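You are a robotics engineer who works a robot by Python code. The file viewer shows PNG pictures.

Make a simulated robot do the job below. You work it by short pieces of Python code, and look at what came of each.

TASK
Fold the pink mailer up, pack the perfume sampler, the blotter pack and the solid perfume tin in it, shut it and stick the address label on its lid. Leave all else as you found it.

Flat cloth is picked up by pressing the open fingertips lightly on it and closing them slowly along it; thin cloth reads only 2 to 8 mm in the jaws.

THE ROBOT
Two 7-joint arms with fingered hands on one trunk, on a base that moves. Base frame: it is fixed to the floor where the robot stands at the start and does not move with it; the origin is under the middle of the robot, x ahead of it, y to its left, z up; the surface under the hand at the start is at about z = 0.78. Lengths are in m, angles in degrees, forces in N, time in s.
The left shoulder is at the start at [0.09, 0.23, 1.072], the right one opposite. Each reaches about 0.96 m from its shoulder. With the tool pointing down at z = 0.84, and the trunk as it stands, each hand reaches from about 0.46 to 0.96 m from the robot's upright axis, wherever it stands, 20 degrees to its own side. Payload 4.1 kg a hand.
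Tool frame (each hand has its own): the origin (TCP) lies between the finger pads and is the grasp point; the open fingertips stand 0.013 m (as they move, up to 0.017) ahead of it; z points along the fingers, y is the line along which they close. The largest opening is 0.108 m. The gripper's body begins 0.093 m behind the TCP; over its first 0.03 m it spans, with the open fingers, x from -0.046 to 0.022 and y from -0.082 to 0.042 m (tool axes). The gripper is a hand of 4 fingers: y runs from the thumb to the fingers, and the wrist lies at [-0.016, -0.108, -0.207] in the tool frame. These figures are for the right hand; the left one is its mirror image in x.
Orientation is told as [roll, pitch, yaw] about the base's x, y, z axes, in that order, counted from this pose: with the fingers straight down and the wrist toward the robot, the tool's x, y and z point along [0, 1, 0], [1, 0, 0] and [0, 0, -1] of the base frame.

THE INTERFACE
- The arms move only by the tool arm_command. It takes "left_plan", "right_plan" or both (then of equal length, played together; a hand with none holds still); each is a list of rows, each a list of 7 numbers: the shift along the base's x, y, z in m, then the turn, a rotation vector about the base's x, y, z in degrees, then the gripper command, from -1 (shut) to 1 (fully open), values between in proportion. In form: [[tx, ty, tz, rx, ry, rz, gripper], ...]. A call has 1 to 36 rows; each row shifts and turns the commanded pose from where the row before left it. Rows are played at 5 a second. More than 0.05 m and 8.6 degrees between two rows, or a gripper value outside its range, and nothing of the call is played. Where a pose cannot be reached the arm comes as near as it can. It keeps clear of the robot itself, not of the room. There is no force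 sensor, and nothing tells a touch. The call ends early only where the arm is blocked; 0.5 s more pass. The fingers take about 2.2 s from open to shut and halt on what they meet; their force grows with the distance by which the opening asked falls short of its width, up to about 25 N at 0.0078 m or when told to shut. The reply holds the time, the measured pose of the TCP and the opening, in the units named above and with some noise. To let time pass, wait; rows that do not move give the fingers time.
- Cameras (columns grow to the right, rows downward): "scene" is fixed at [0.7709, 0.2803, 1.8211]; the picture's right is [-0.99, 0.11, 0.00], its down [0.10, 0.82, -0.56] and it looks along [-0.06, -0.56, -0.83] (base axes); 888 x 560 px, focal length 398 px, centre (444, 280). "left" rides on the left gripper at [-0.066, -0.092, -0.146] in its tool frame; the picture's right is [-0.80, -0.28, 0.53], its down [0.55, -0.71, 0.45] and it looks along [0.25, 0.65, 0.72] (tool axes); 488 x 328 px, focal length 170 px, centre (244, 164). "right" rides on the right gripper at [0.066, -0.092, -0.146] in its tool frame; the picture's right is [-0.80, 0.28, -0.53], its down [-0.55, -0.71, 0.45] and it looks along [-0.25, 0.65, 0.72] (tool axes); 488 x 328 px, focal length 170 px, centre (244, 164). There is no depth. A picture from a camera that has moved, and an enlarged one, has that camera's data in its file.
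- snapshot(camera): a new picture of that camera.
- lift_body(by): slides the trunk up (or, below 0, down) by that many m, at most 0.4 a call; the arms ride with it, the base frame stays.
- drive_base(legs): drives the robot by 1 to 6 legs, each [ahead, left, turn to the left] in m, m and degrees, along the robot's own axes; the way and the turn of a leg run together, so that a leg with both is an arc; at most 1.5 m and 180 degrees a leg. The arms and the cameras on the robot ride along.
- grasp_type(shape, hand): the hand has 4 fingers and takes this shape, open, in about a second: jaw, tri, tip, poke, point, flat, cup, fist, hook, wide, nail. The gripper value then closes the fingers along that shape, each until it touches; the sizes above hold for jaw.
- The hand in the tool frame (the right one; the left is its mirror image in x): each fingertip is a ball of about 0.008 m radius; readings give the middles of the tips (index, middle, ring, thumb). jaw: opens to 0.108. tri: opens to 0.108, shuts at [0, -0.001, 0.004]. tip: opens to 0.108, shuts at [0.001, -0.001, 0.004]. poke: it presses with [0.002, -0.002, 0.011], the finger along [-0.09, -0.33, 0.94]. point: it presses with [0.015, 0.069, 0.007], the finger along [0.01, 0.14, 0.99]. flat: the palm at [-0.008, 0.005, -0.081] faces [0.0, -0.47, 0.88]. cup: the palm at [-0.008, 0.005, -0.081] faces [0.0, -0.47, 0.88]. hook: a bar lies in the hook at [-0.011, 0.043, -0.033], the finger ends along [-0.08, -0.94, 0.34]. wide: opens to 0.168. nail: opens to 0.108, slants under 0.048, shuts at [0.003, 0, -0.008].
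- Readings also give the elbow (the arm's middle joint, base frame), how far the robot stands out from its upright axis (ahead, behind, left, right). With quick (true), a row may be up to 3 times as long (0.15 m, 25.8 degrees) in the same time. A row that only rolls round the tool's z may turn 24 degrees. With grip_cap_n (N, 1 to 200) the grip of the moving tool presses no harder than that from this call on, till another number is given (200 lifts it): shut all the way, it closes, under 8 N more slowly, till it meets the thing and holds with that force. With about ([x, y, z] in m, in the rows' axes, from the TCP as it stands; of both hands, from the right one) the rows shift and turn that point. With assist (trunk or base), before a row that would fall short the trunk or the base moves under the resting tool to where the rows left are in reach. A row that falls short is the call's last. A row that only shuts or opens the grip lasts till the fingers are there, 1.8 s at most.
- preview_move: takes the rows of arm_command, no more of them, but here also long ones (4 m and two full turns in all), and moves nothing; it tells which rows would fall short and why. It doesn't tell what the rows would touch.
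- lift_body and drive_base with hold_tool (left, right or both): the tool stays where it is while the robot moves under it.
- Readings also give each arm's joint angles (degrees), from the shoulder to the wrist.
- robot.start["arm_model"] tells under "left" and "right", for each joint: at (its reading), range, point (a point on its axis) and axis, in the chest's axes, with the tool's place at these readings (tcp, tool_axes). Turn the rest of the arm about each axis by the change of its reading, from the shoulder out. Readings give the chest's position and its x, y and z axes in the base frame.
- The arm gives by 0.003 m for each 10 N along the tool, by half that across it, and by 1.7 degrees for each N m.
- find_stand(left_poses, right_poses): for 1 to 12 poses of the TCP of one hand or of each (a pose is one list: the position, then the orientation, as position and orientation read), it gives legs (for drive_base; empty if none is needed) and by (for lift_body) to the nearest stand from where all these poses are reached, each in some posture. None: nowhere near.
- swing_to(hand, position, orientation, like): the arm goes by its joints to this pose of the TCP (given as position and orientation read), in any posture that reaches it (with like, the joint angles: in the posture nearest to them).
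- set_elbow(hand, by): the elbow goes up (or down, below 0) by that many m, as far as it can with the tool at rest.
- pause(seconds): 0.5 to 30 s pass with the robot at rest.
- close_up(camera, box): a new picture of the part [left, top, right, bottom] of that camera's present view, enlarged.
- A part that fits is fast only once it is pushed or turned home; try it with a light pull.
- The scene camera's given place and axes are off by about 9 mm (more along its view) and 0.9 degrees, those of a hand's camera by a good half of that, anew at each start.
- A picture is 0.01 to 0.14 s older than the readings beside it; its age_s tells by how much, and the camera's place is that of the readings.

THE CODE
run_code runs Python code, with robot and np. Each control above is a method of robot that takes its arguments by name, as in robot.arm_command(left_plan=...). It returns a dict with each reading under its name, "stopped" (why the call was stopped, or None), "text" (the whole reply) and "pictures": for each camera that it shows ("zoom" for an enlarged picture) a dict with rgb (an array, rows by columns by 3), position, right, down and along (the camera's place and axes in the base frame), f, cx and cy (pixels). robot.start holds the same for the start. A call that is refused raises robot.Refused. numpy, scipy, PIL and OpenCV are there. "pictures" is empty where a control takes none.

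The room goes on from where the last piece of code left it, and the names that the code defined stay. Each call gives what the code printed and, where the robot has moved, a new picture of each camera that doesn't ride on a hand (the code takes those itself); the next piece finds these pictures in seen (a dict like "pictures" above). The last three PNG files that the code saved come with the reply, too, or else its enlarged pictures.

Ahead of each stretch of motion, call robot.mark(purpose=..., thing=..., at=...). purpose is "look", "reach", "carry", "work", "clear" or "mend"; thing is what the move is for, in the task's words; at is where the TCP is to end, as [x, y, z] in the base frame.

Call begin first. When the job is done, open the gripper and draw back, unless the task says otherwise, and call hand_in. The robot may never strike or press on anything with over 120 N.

Request:
begin()

```text
The code runs in /workdir/runs/start0.
time: 0.0
left_position: [0.6702, -0.0851, 1.0737]
left_orientation: [0.1, 0.2, 0.0]
left_grip_width: 0.1078
left_shape: jaw
left_fingertips: [[-0.0087, 0.0613, 0.0043], [0.0093, 0.0615, 0.0041], [0.0279, 0.0614, 0.0005], [0.0079, -0.0608, 0.0018]]
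left_joint angles: [112.3, 30.4, -73.1, 67.9, -101.0, 85.1, -118.0]
left_elbow: [0.4375, 0.2409, 1.2335]
right_position: [0.4024, -0.5404, 1.0482]
right_orientation: [0.2, 0.2, 0.0]
right_grip_width: 0.1075
right_shape: jaw
right_fingertips: [[0.0096, 0.0601, 0.0037], [-0.0102, 0.0622, 0.0032], [-0.0287, 0.062, 0.0009], [-0.007, -0.0603, 0.0025]]
right_joint angles: [-17.2, 83.8, 59.1, 126.2, 93.3, -94.8, 27.8]
right_elbow: [0.042, -0.6213, 1.0308]
trunk travel left (down, up): [-0.55, 0.39]
robot x, y, heading: [0.0, 0.0002, -0.2]
stands out: [0.751, 0.289, 0.316, 0.693]
chest position: [0.0028, -0.0016, 1.0439]
chest axes: [[1.0, 0.0, -0.0032], [0.0, 1.0, 0.0023], [0.0032, -0.0023, 1.0]]
at 0 s; pictures: scene
```

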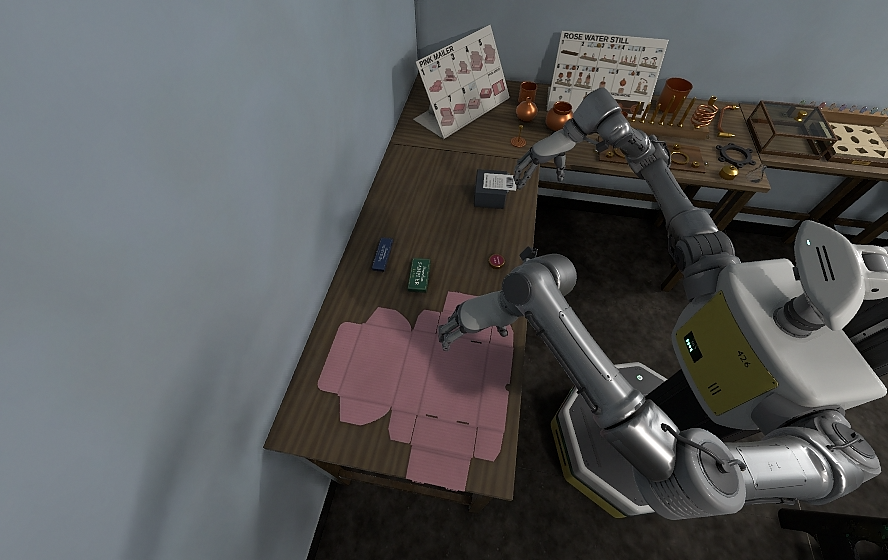

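```python
from PIL import Image
import json
print(robot.start.keys())
print(robot.start['arm_model'])
def save(p,name,scale=1):
    im=Image.fromarray(p['rgb'])
    if scale!=1: im=im.resize((int(im.width*scale),int(im.height*scale)),Image.LANCZOS)
    im.save(name)
r=robot.close_up(camera='scene',box=[405,15,525,145]); print(r['text']); z1=r['pictures']['zoom']; save(z1,'card.png')
r=robot.close_up(camera='scene',box=[300,275,540,505]); z2=r['pictures']['zoom']; save(z2,'blank.png')
r=robot.close_up(camera='scene',box=[350,155,550,305]); z3=r['pictures']['zoom']; save(z3,'items.png')
print({k:v for k,v in z2.items() if k!='rgb'},z2['rgb'].shape)
```

```text
dict_keys(['stopped', 'text', 'time', 'left_position', 'left_orientation', 'left_grip_width', 'left_shape', 'left_fingertips', 'left_joint angles', 'left_elbow', 'right_position', 'right_orientation', 'right_grip_width', 'right_shape', 'right_fingertips', 'right_joint angles', 'right_elbow', 'trunk travel left (down, up)', 'robot x, y, heading', 'stands out', 'chest position', 'chest axes', 'pictures', 'arm_model'])
{'left': {'at': [112.34, 30.39, -73.07, 67.86, -100.98, 85.13, -117.98], 'range': [[-66.0, 170.0], [-23.0, 147.0], [-147.0, 147.0], [2.0, 144.0], [-164.0, 164.0], [-115.0, 115.0], [-172.0, 172.0]], 'point': [[0.0666, 0.1681, 0.0001], [0.0867, 0.2329, 0.0287], [0.1899, 0.2455, 0.0774], [0.4338, 0.2436, 0.1929], [0.5037, 0.1658, 0.2277], [0.553, -0.0623, 0.2421], [0.5863, -0.0625, 0.1983]], 'axis': [[0.0009, -0.956, -0.2933], [-0.3829, -0.2713, 0.8831], [-0.8992, -0.1099, -0.4236], [0.428, -0.019, -0.9036], [-0.4233, 0.8791, -0.219], [0.7023, 0.4712, 0.5336], [-0.6062, 0.0028, 0.7953]], 'slides': [False, False, False, False, False, False, False], 'tcp': [0.6623, -0.0792, 0.0358], 'tool_axes': [[0.0, 1.0, -0.0036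], [1.0, 0.0, 0.0055], [0.0055, -0.0036, -1.0]]}, 'right': {'at': [-17.17, 83.83, 59.1, 126.23, 93.31, -94.78, 27.8], 'range': [[-66.0, 170.0], [-23.0, 147.0], [-147.0, 147.0], [2.0, 144.0], [-164.0, 164.0], [-115.0, 115.0], [-172.0, 172.0]], 'point': [[0.0666, -0.1632, 0.0009], [0.0602, -0.2365, 0.002], [0.0468, -0.3501, -0.0082], [0.0382, -0.6199, -0.0106], [0.1174, -0.5984, 0.063], [0.2876, -0.5512, 0.2161], [0.321, -0.5514, 0.1724]], 'axis': [[-0.001, -0.9546, 0.2977], [-0.9563, 0.0879, 0.2787], [-0.1168, -0.9892, -0.0887], [-0.6831, 0.0151, 0.7302], [0.6506, 0.4669, 0.5989], [0.3708, -0.8836, 0.2861], [0.6062, -0.0031, -0.7953]], 'slides': [False, False, False, False, False, False, False], 'tcp': [0.397, -0.5358, 0.0097], 'tool_axes': [[0.0001, 1.0, -0.0037], [1.0, -0.0001, 0.0055], [0.0055, -0.0037, -1.0]]}}
4.31 times; it has an f, cx and cy of its own
{'position': array([0.7709, 0.2803, 1.8211]), 'right': array([-0.9934,  0.1149,  0.    ]), 'down': array([ 0.095 ,  0.8215, -0.5622]), 'along': array([-0.0646, -0.5585, -0.827 ]), 'f': 969.9, 'cx': 502.4, 'cy': 12.2, 'age_s': 0.042} (560, 888, 3)
at 0 s; pictures: card.png, blank.png, items.png
```

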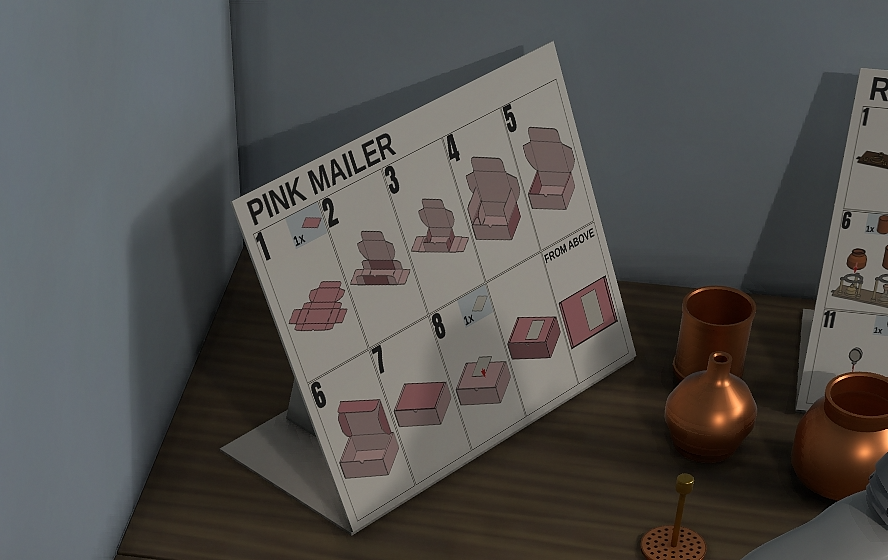

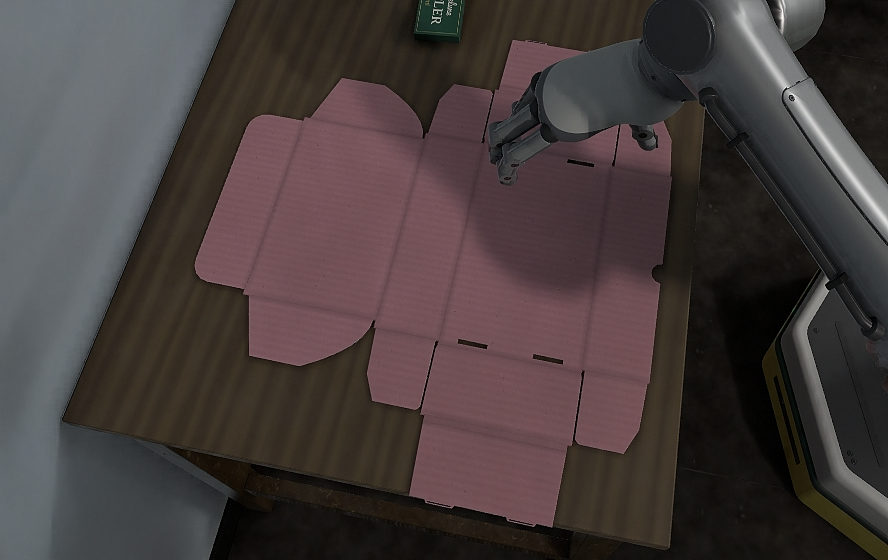

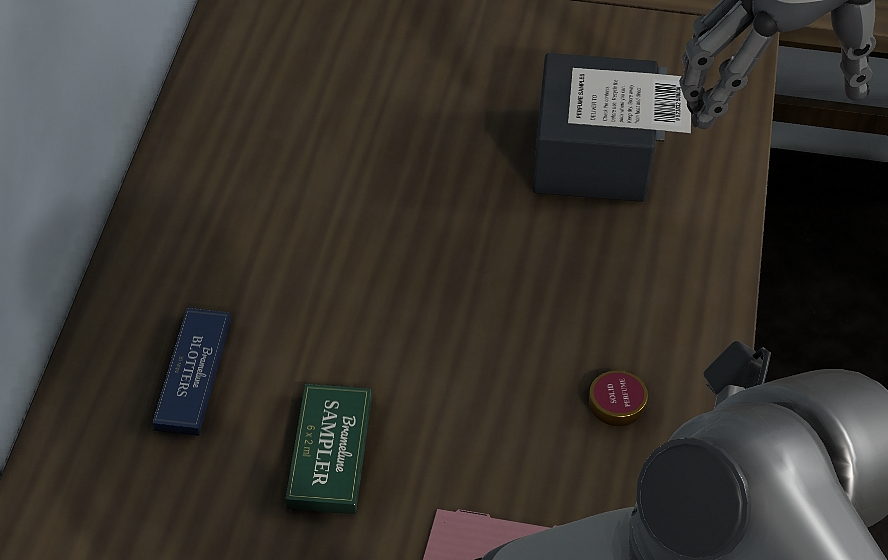

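```python
r=robot.close_up(camera='scene',box=[415,35,515,100]); save(r['pictures']['zoom'],'card1.png',1.6); print(r['text'])
r=robot.close_up(camera='scene',box=[425,75,515,140]); save(r['pictures']['zoom'],'card2.png',1.6)
L=robot.snapshot(camera='left')['pictures']['left']; R=robot.snapshot(camera='right')['pictures']['right']
Image.fromarray(np.hstack([L['rgb'],R['rgb']])).resize((1952,656),Image.LANCZOS).save('hands.png')
```

```text
8.61 times; it has an f, cx and cy of its own
at 0 s; pictures: card1.png, card2.png, hands.png
```

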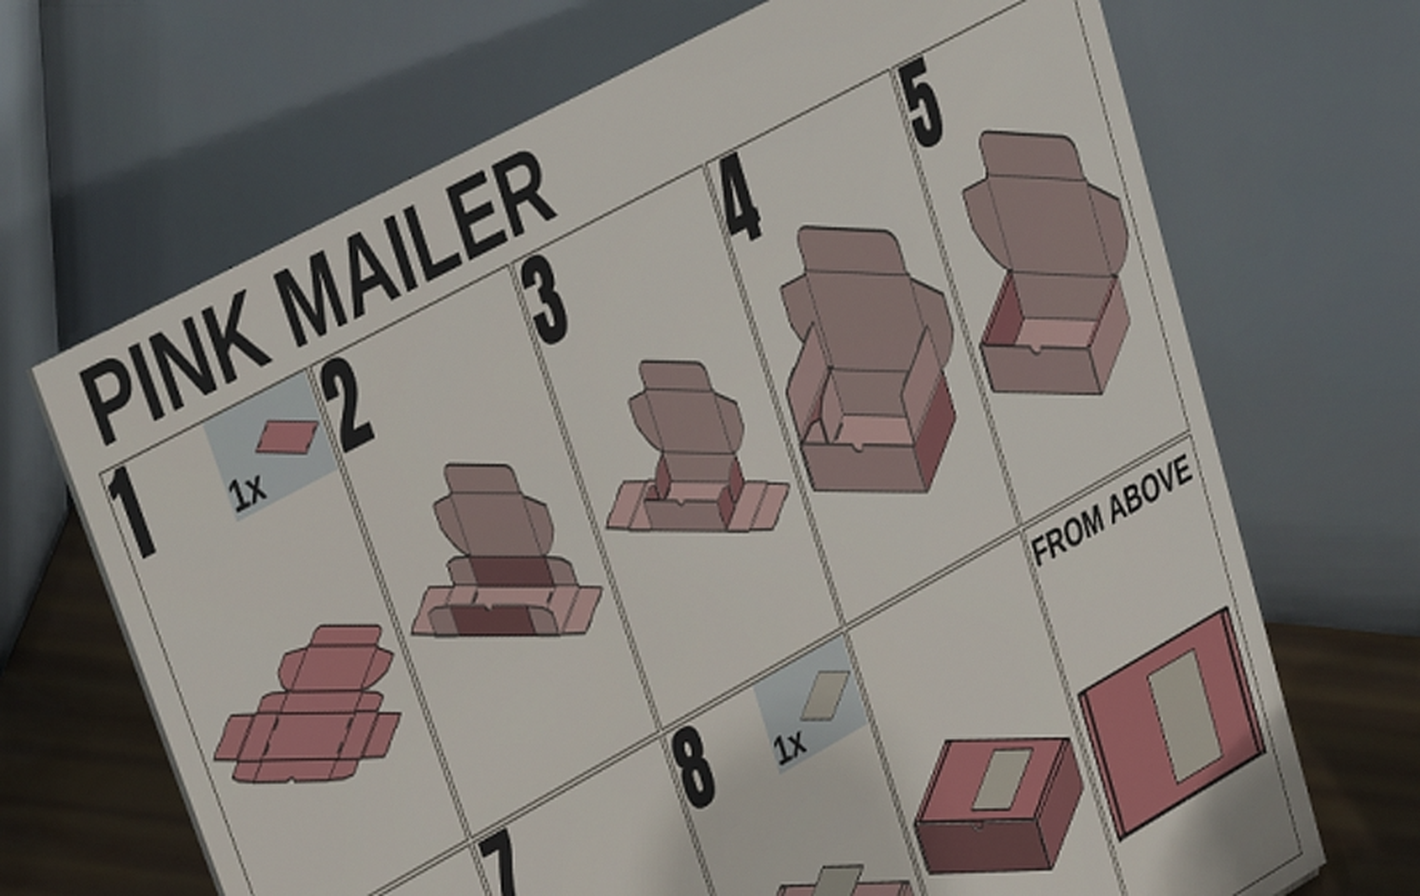

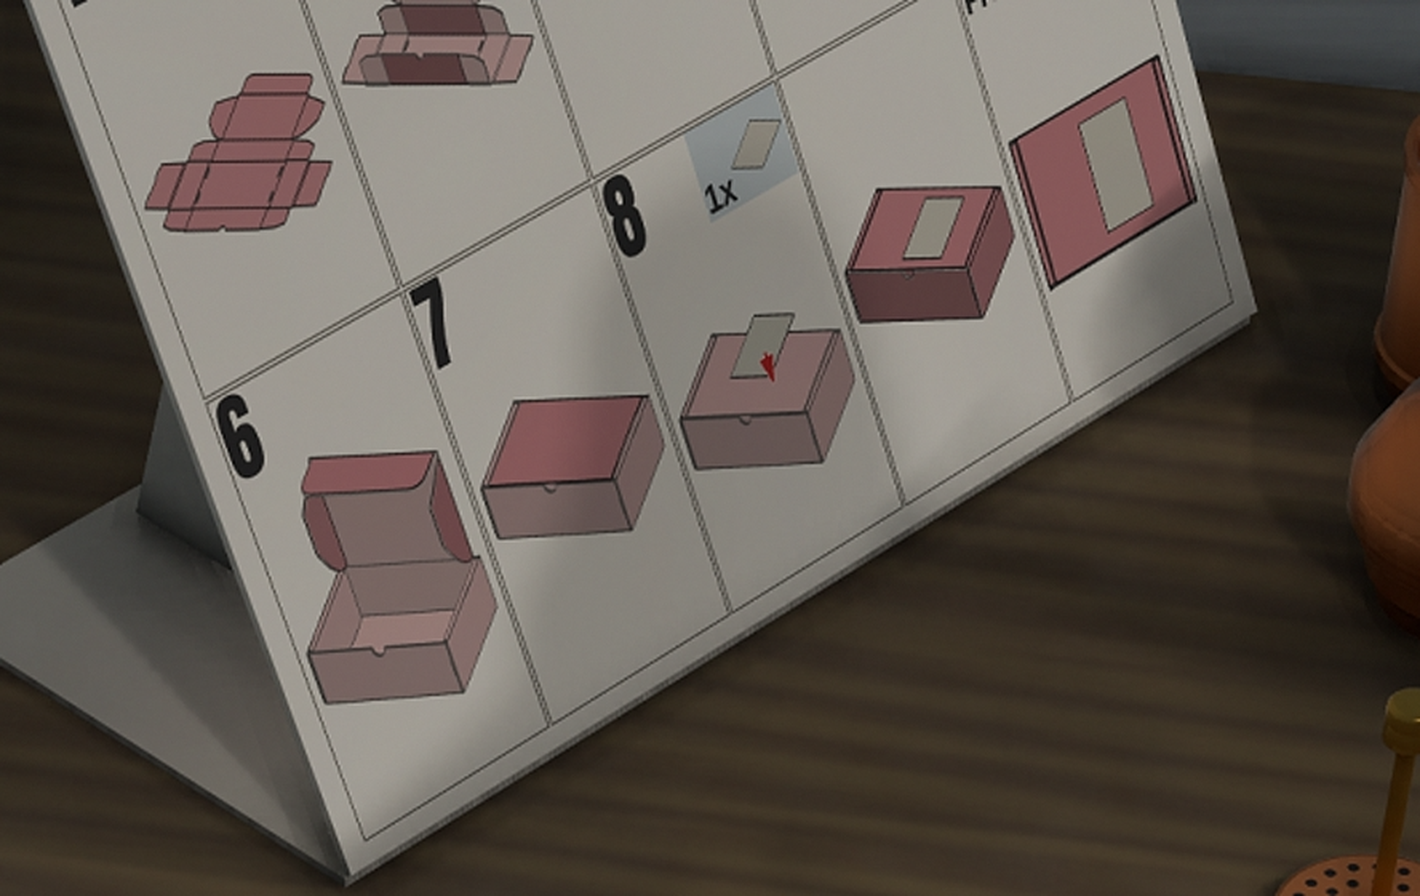

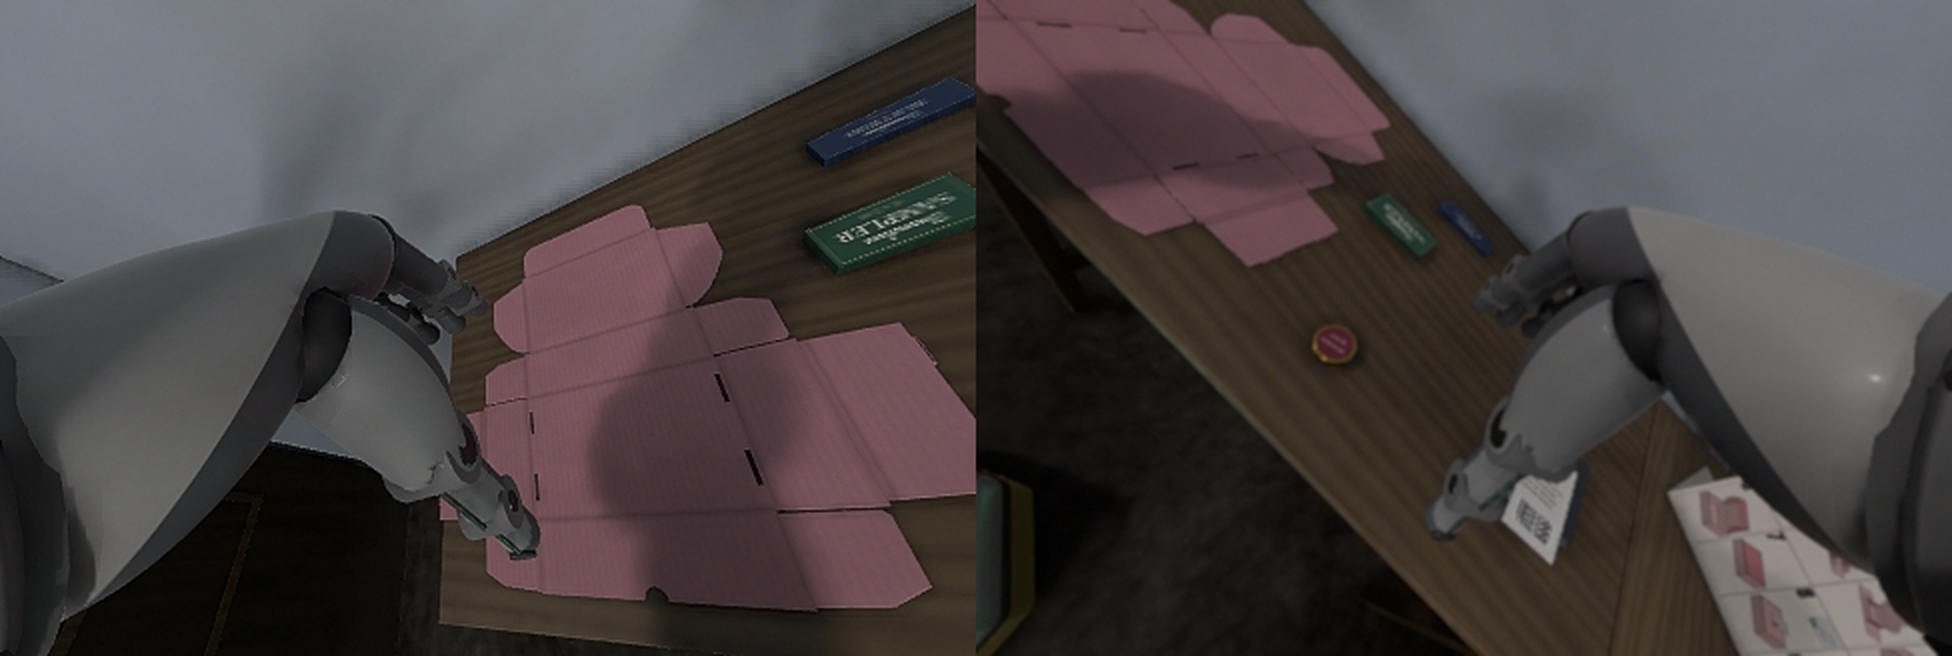

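```python
import cv2
from scipy.spatial.transform import Rotation as Rot
def ray(p,u,v):
    d=np.array(p['along'])+(u-p['cx'])/p['f']*np.array(p['right'])+(v-p['cy'])/p['f']*np.array(p['down'])
    return np.array(p['position']),d/np.linalg.norm(d)
def hit(p,u,v,z=0.78):
    o,d=ray(p,u,v); return o+d*(z-o[2])/d[2]
def proj(p,P):
    P=np.asarray(P,float)-np.array(p['position'])
    zc=P@np.array(p['along'])
    return np.stack([p['cx']+p['f']*(P@np.array(p['right']))/zc,p['cy']+p['f']*(P@np.array(p['down']))/zc],-1)
def top(p,x0,x1,y0,y1,z=0.78,s=1500,grid=0.05,gain=1.3):
    # up = +x, left = +y
    H=int((x1-x0)*s);W=int((y1-y0)*s)
    X=x1-(np.arange(H)+.5)/s;Y=y1-(np.arange(W)+.5)/s
    P=np.stack(np.broadcast_arrays(X[:,None],Y[None,:],np.full((H,W),z)),-1)
    uv=proj(p,P).astype(np.float32)-0.5
    im=cv2.remap(p['rgb'],uv[...,0],uv[...,1],cv2.INTER_CUBIC)
    im=np.clip(im*gain,0,255).astype(np.uint8)
    if grid:
        for x in np.arange(np.ceil(x0/grid)*grid,x1,grid):
            r_=int((x1-x)*s); cv2.line(im,(0,r_),(12,r_),(255,255,0),1); cv2.putText(im,'%.2f'%x,(14,r_+4),0,0.4,(255,255,0),1)
            for y in np.arange(np.ceil(y0/grid)*grid,y1,grid):
                cv2.drawMarker(im,(int((y1-y)*s),r_),(0,255,255),cv2.MARKER_CROSS,5,1)
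        for y in np.arange(np.ceil(y0/grid)*grid,y1,grid):
            c=int((y1-y)*s); cv2.putText(im,'%.2f'%y,(c-15,12),0,0.4,(255,255,0),1)
    return im
Image.fromarray(top(z2,0.40,1.15,-0.40,0.35,s=1500)).save('top1.png')
Image.fromarray(top(L,0.40,1.15,-0.40,0.35,s=1500)).save('top2.png')
print({k:v for k,v in L.items() if k!='rgb'})
```

```text
{'position': array([ 0.5775, -0.1504,  1.2192]), 'right': array([-0.2837, -0.7984, -0.5311]), 'down': array([-0.7076,  0.5481, -0.4461]), 'along': array([ 0.6473,  0.2493, -0.7204]), 'f': 170.2, 'cx': 244.0, 'cy': 164.0, 'age_s': 0.052}
at 0 s; pictures: top1.png, top2.png
```

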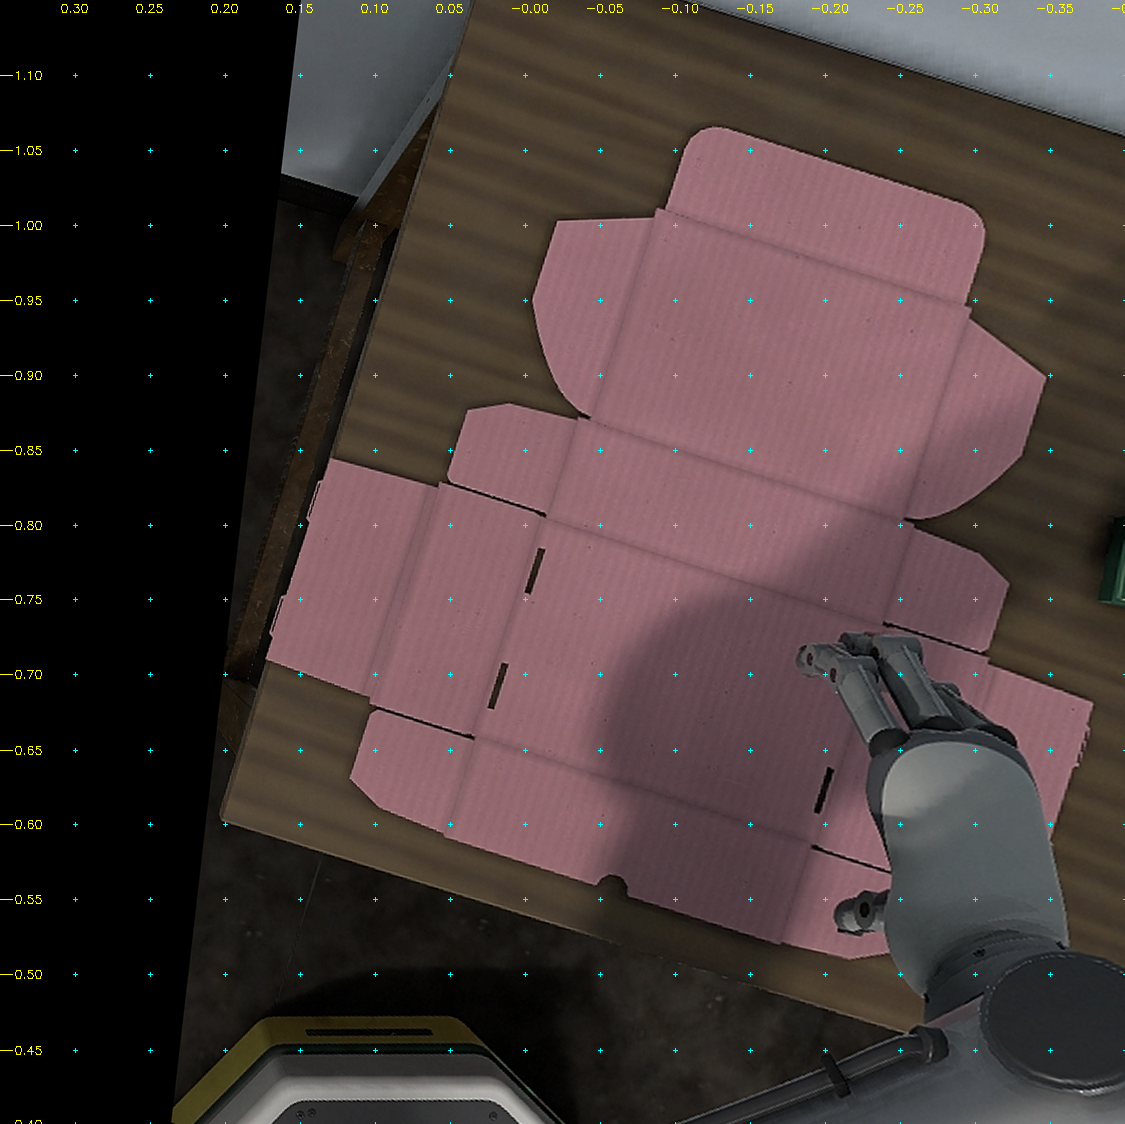

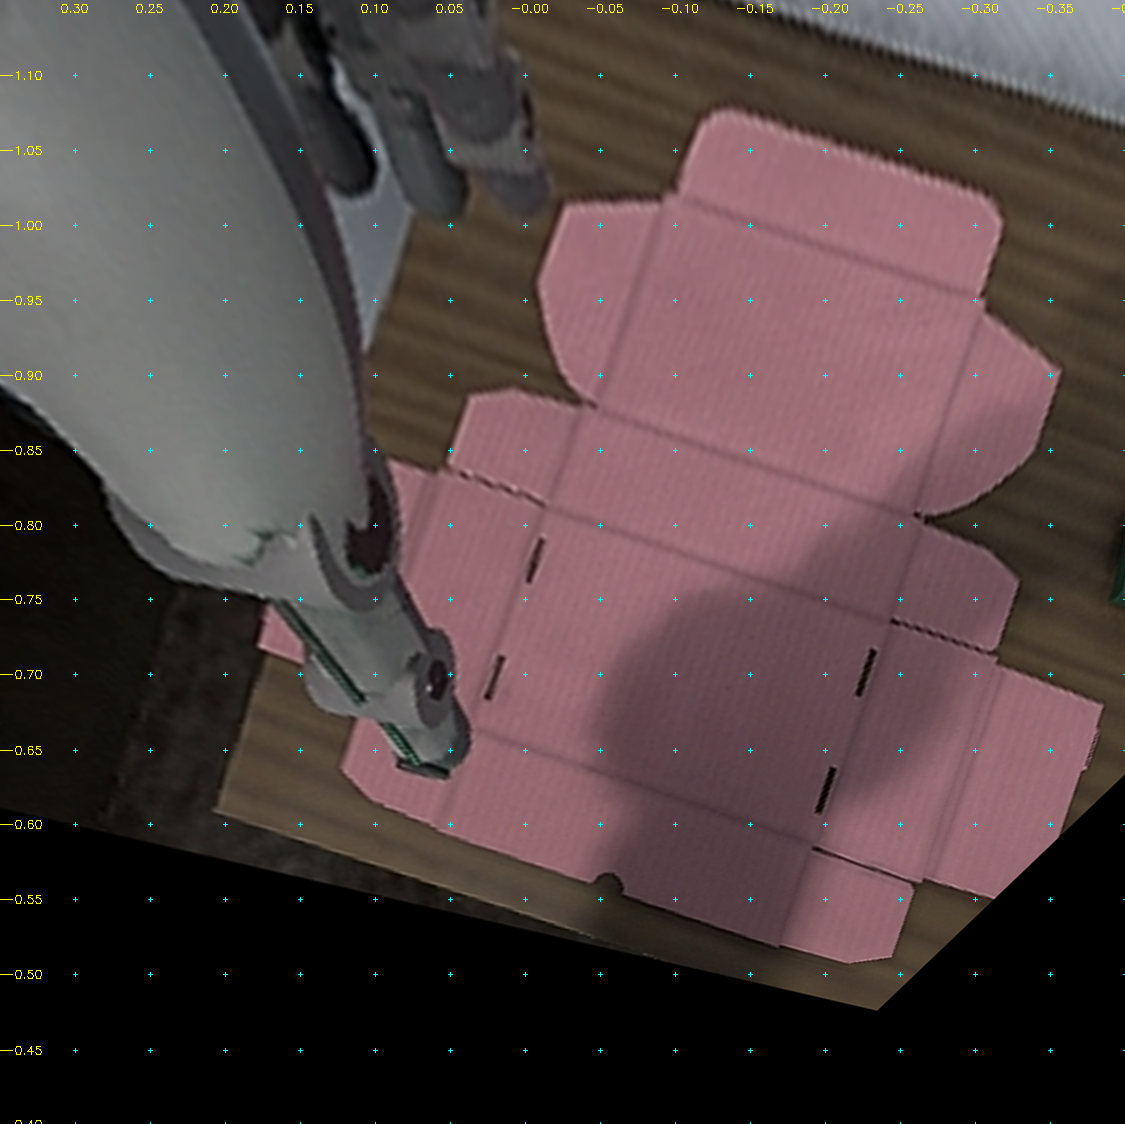

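```python
def zoom(cam,box):
    return robot.close_up(camera=cam,box=[int(b) for b in box])['pictures']['zoom']
def br(a,g=1.5): return np.clip(a.astype(float)*g,0,255).astype(np.uint8)
a=zoom('left',[225,215,315,300]); b=zoom('left',[190,115,265,180]); c=zoom('left',[370,240,480,315]); d=zoom('left',[400,145,488,215])
print(a['rgb'].shape,b['rgb'].shape)
Image.fromarray(br(np.vstack([np.hstack([a['rgb'],b['rgb']]),np.hstack([c['rgb'],d['rgb']])]))).resize((1952,1312),Image.LANCZOS).save('a.png')
e=zoom('scene',[395,430,525,510]); Image.fromarray(br(e['rgb'])).resize((1600,1009),Image.LANCZOS).save('b.png')
g=zoom('scene',[420,290,540,365]); Image.fromarray(br(g['rgb'])).resize((1600,1009),Image.LANCZOS).save('c.png')
```

```text
(328, 488, 3) (328, 488, 3)
at 0 s; pictures: a.png, b.png, c.png
```

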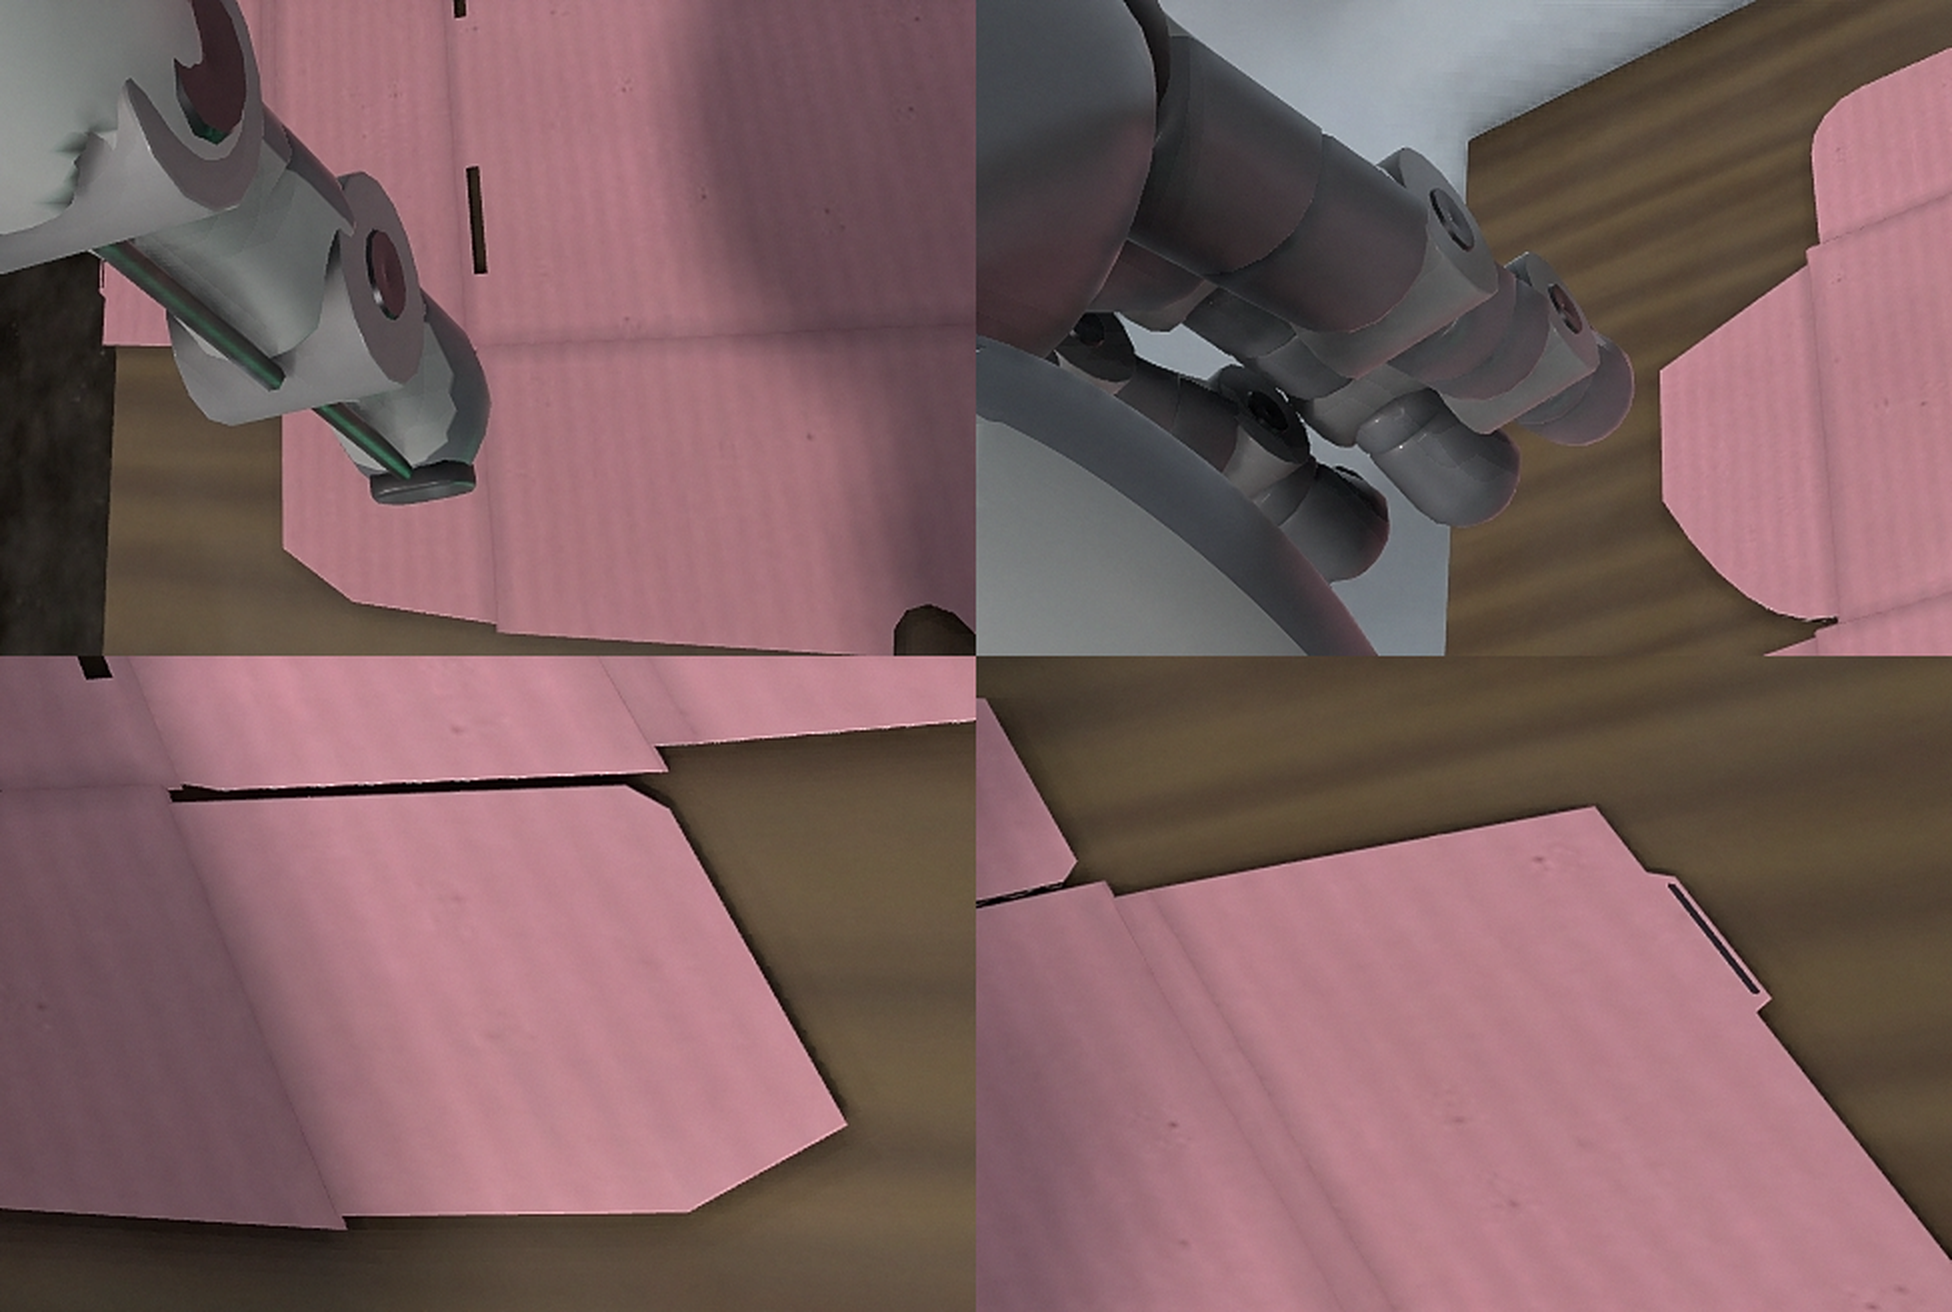

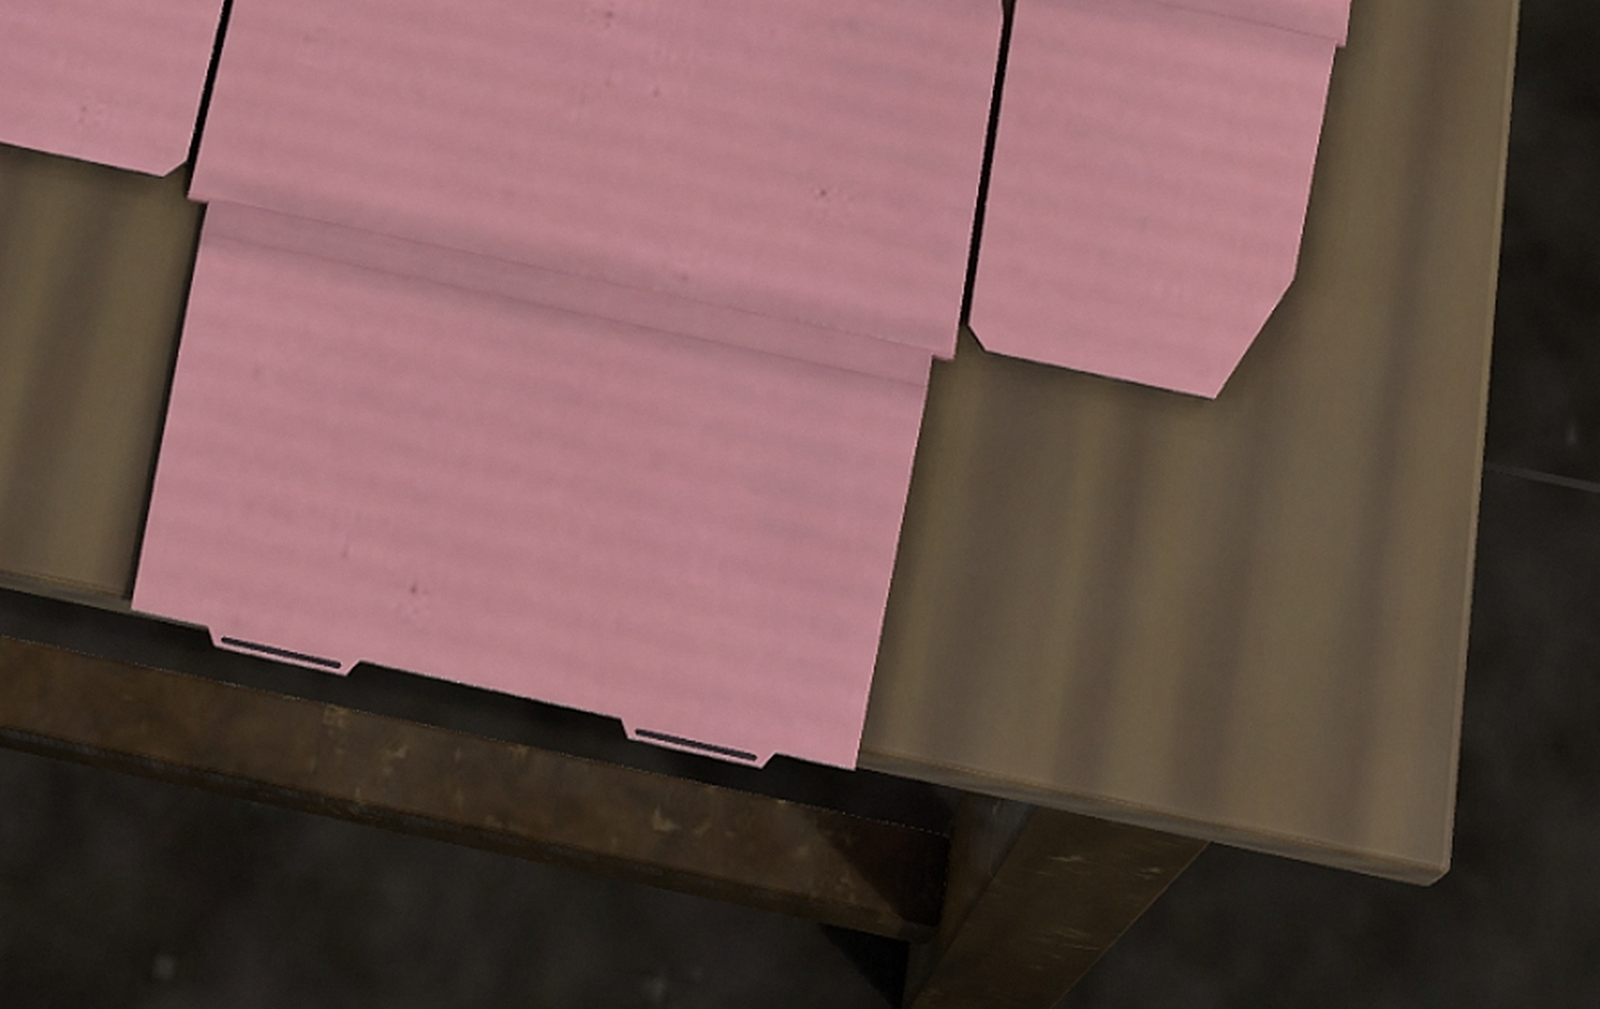

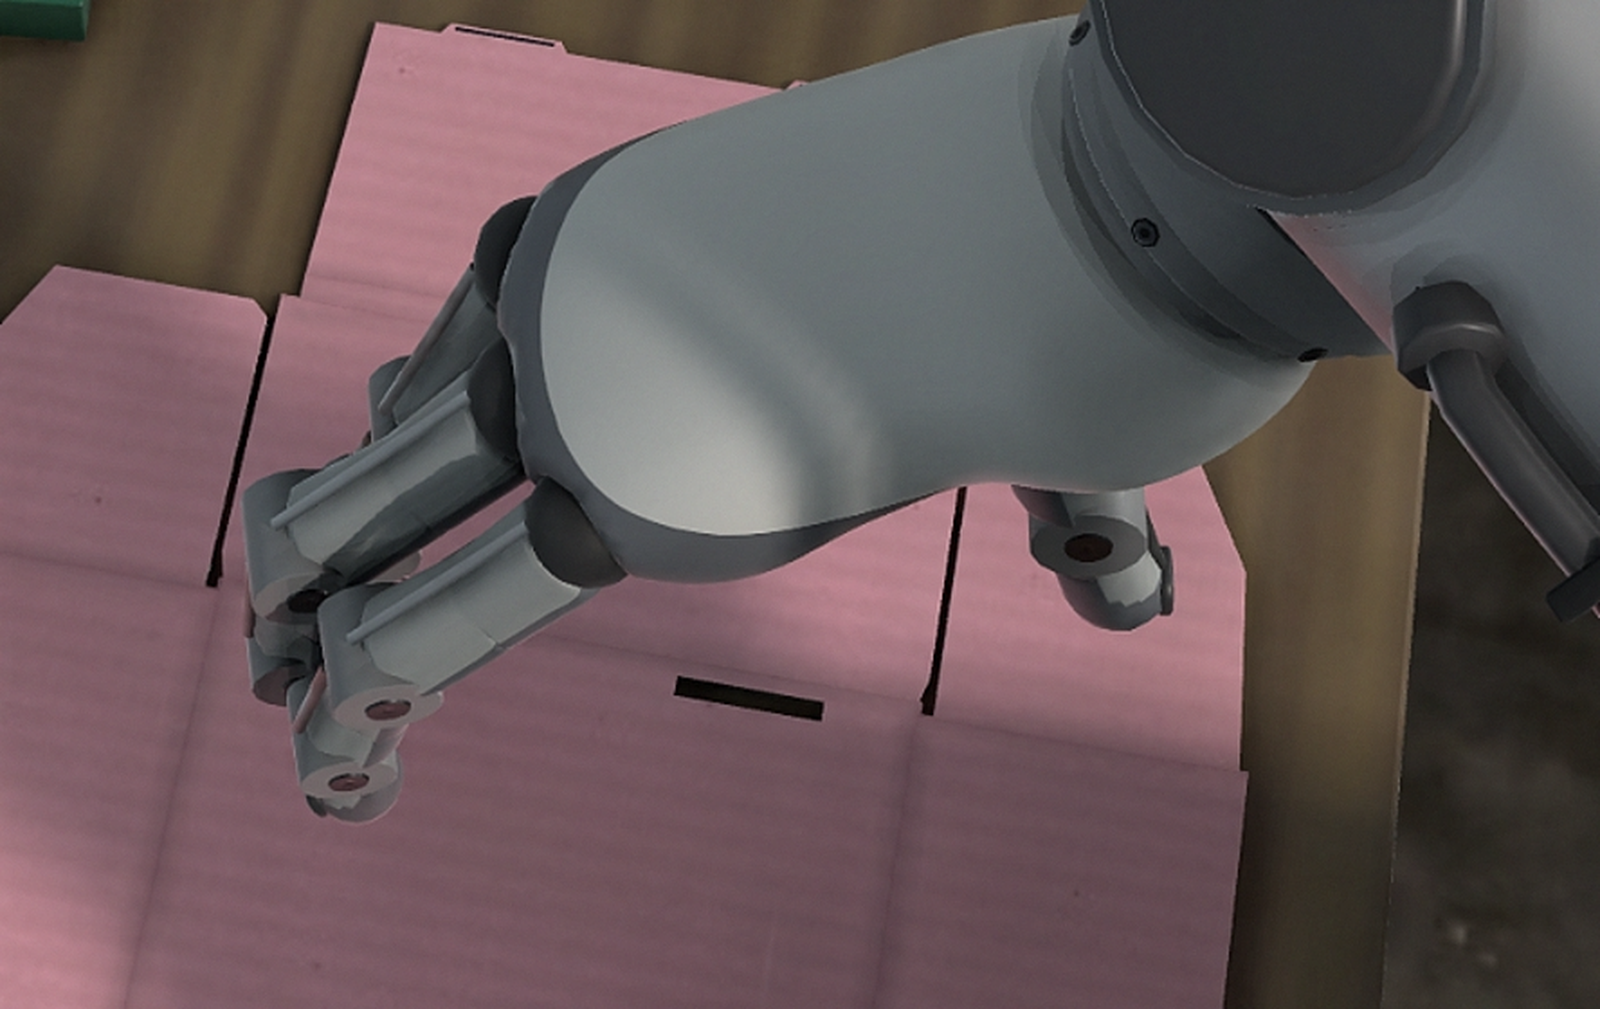

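```python
def hires(cam,box,k=4):
    # stitched enlarged picture of box at k times
    W,H=(888,560) if cam=='scene' else (488,328)
    l,t,r_,b_=box
    out=np.zeros((int((b_-t)*k),int((r_-l)*k),3),np.uint8)
    tw,th=W/k,H/k
    base=None
    f0=398. if cam=='scene' else 170.2
    xs=np.linspace(l,max(l,r_-tw),max(1,int(np.ceil((r_-l-8)/(tw-8))))); ys=np.linspace(t,max(t,b_-th),max(1,int(np.ceil((b_-t-8)/(th-8)))))
    full=robot.snapshot(camera=cam)['pictures'][cam]
    P=dict(full); P['f']=full['f']*k; P['cx']=(full['cx']-l)*k; P['cy']=(full['cy']-t)*k
    U,V=np.meshgrid(np.arange(out.shape[1])+.5,np.arange(out.shape[0])+.5)
    for x in xs:
        for y in ys:
            z=robot.close_up(camera=cam,box=[int(x),int(y),min(W,int(np.ceil(x+tw))),min(H,int(np.ceil(y+th)))])['pictures']['zoom']
            u=((U-P['cx'])/P['f']*z['f']+z['cx']-.5).astype(np.float32); v=((V-P['cy'])/P['f']*z['f']+z['cy']-.5).astype(np.float32)
            m=(u>=-.5)&(u<=W-.5)&(v>=-.5)&(v<=H-.5)
            w=cv2.remap(z['rgb'],u,v,cv2.INTER_LINEAR,borderMode=cv2.BORDER_REPLICATE); out[m]=w[m]
    P['rgb']=out
    return P
S0=hires('scene',[250,160,550,510],5)
L0=hires('left',[210,20,488,328],5)
R0=hires('right',[0,0,310,300],5)
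Image.fromarray(top(S0,0.45,1.10,-0.42,0.22,s=2400)).save('a.png')
Image.fromarray(top(L0,0.45,1.10,-0.42,0.22,s=2400)).save('b.png')
Image.fromarray(top(R0,0.45,1.10,-0.42,0.22,s=2400)).save('c.png')
```

```text
at 0 s; pictures: a.png, b.png, c.png
```

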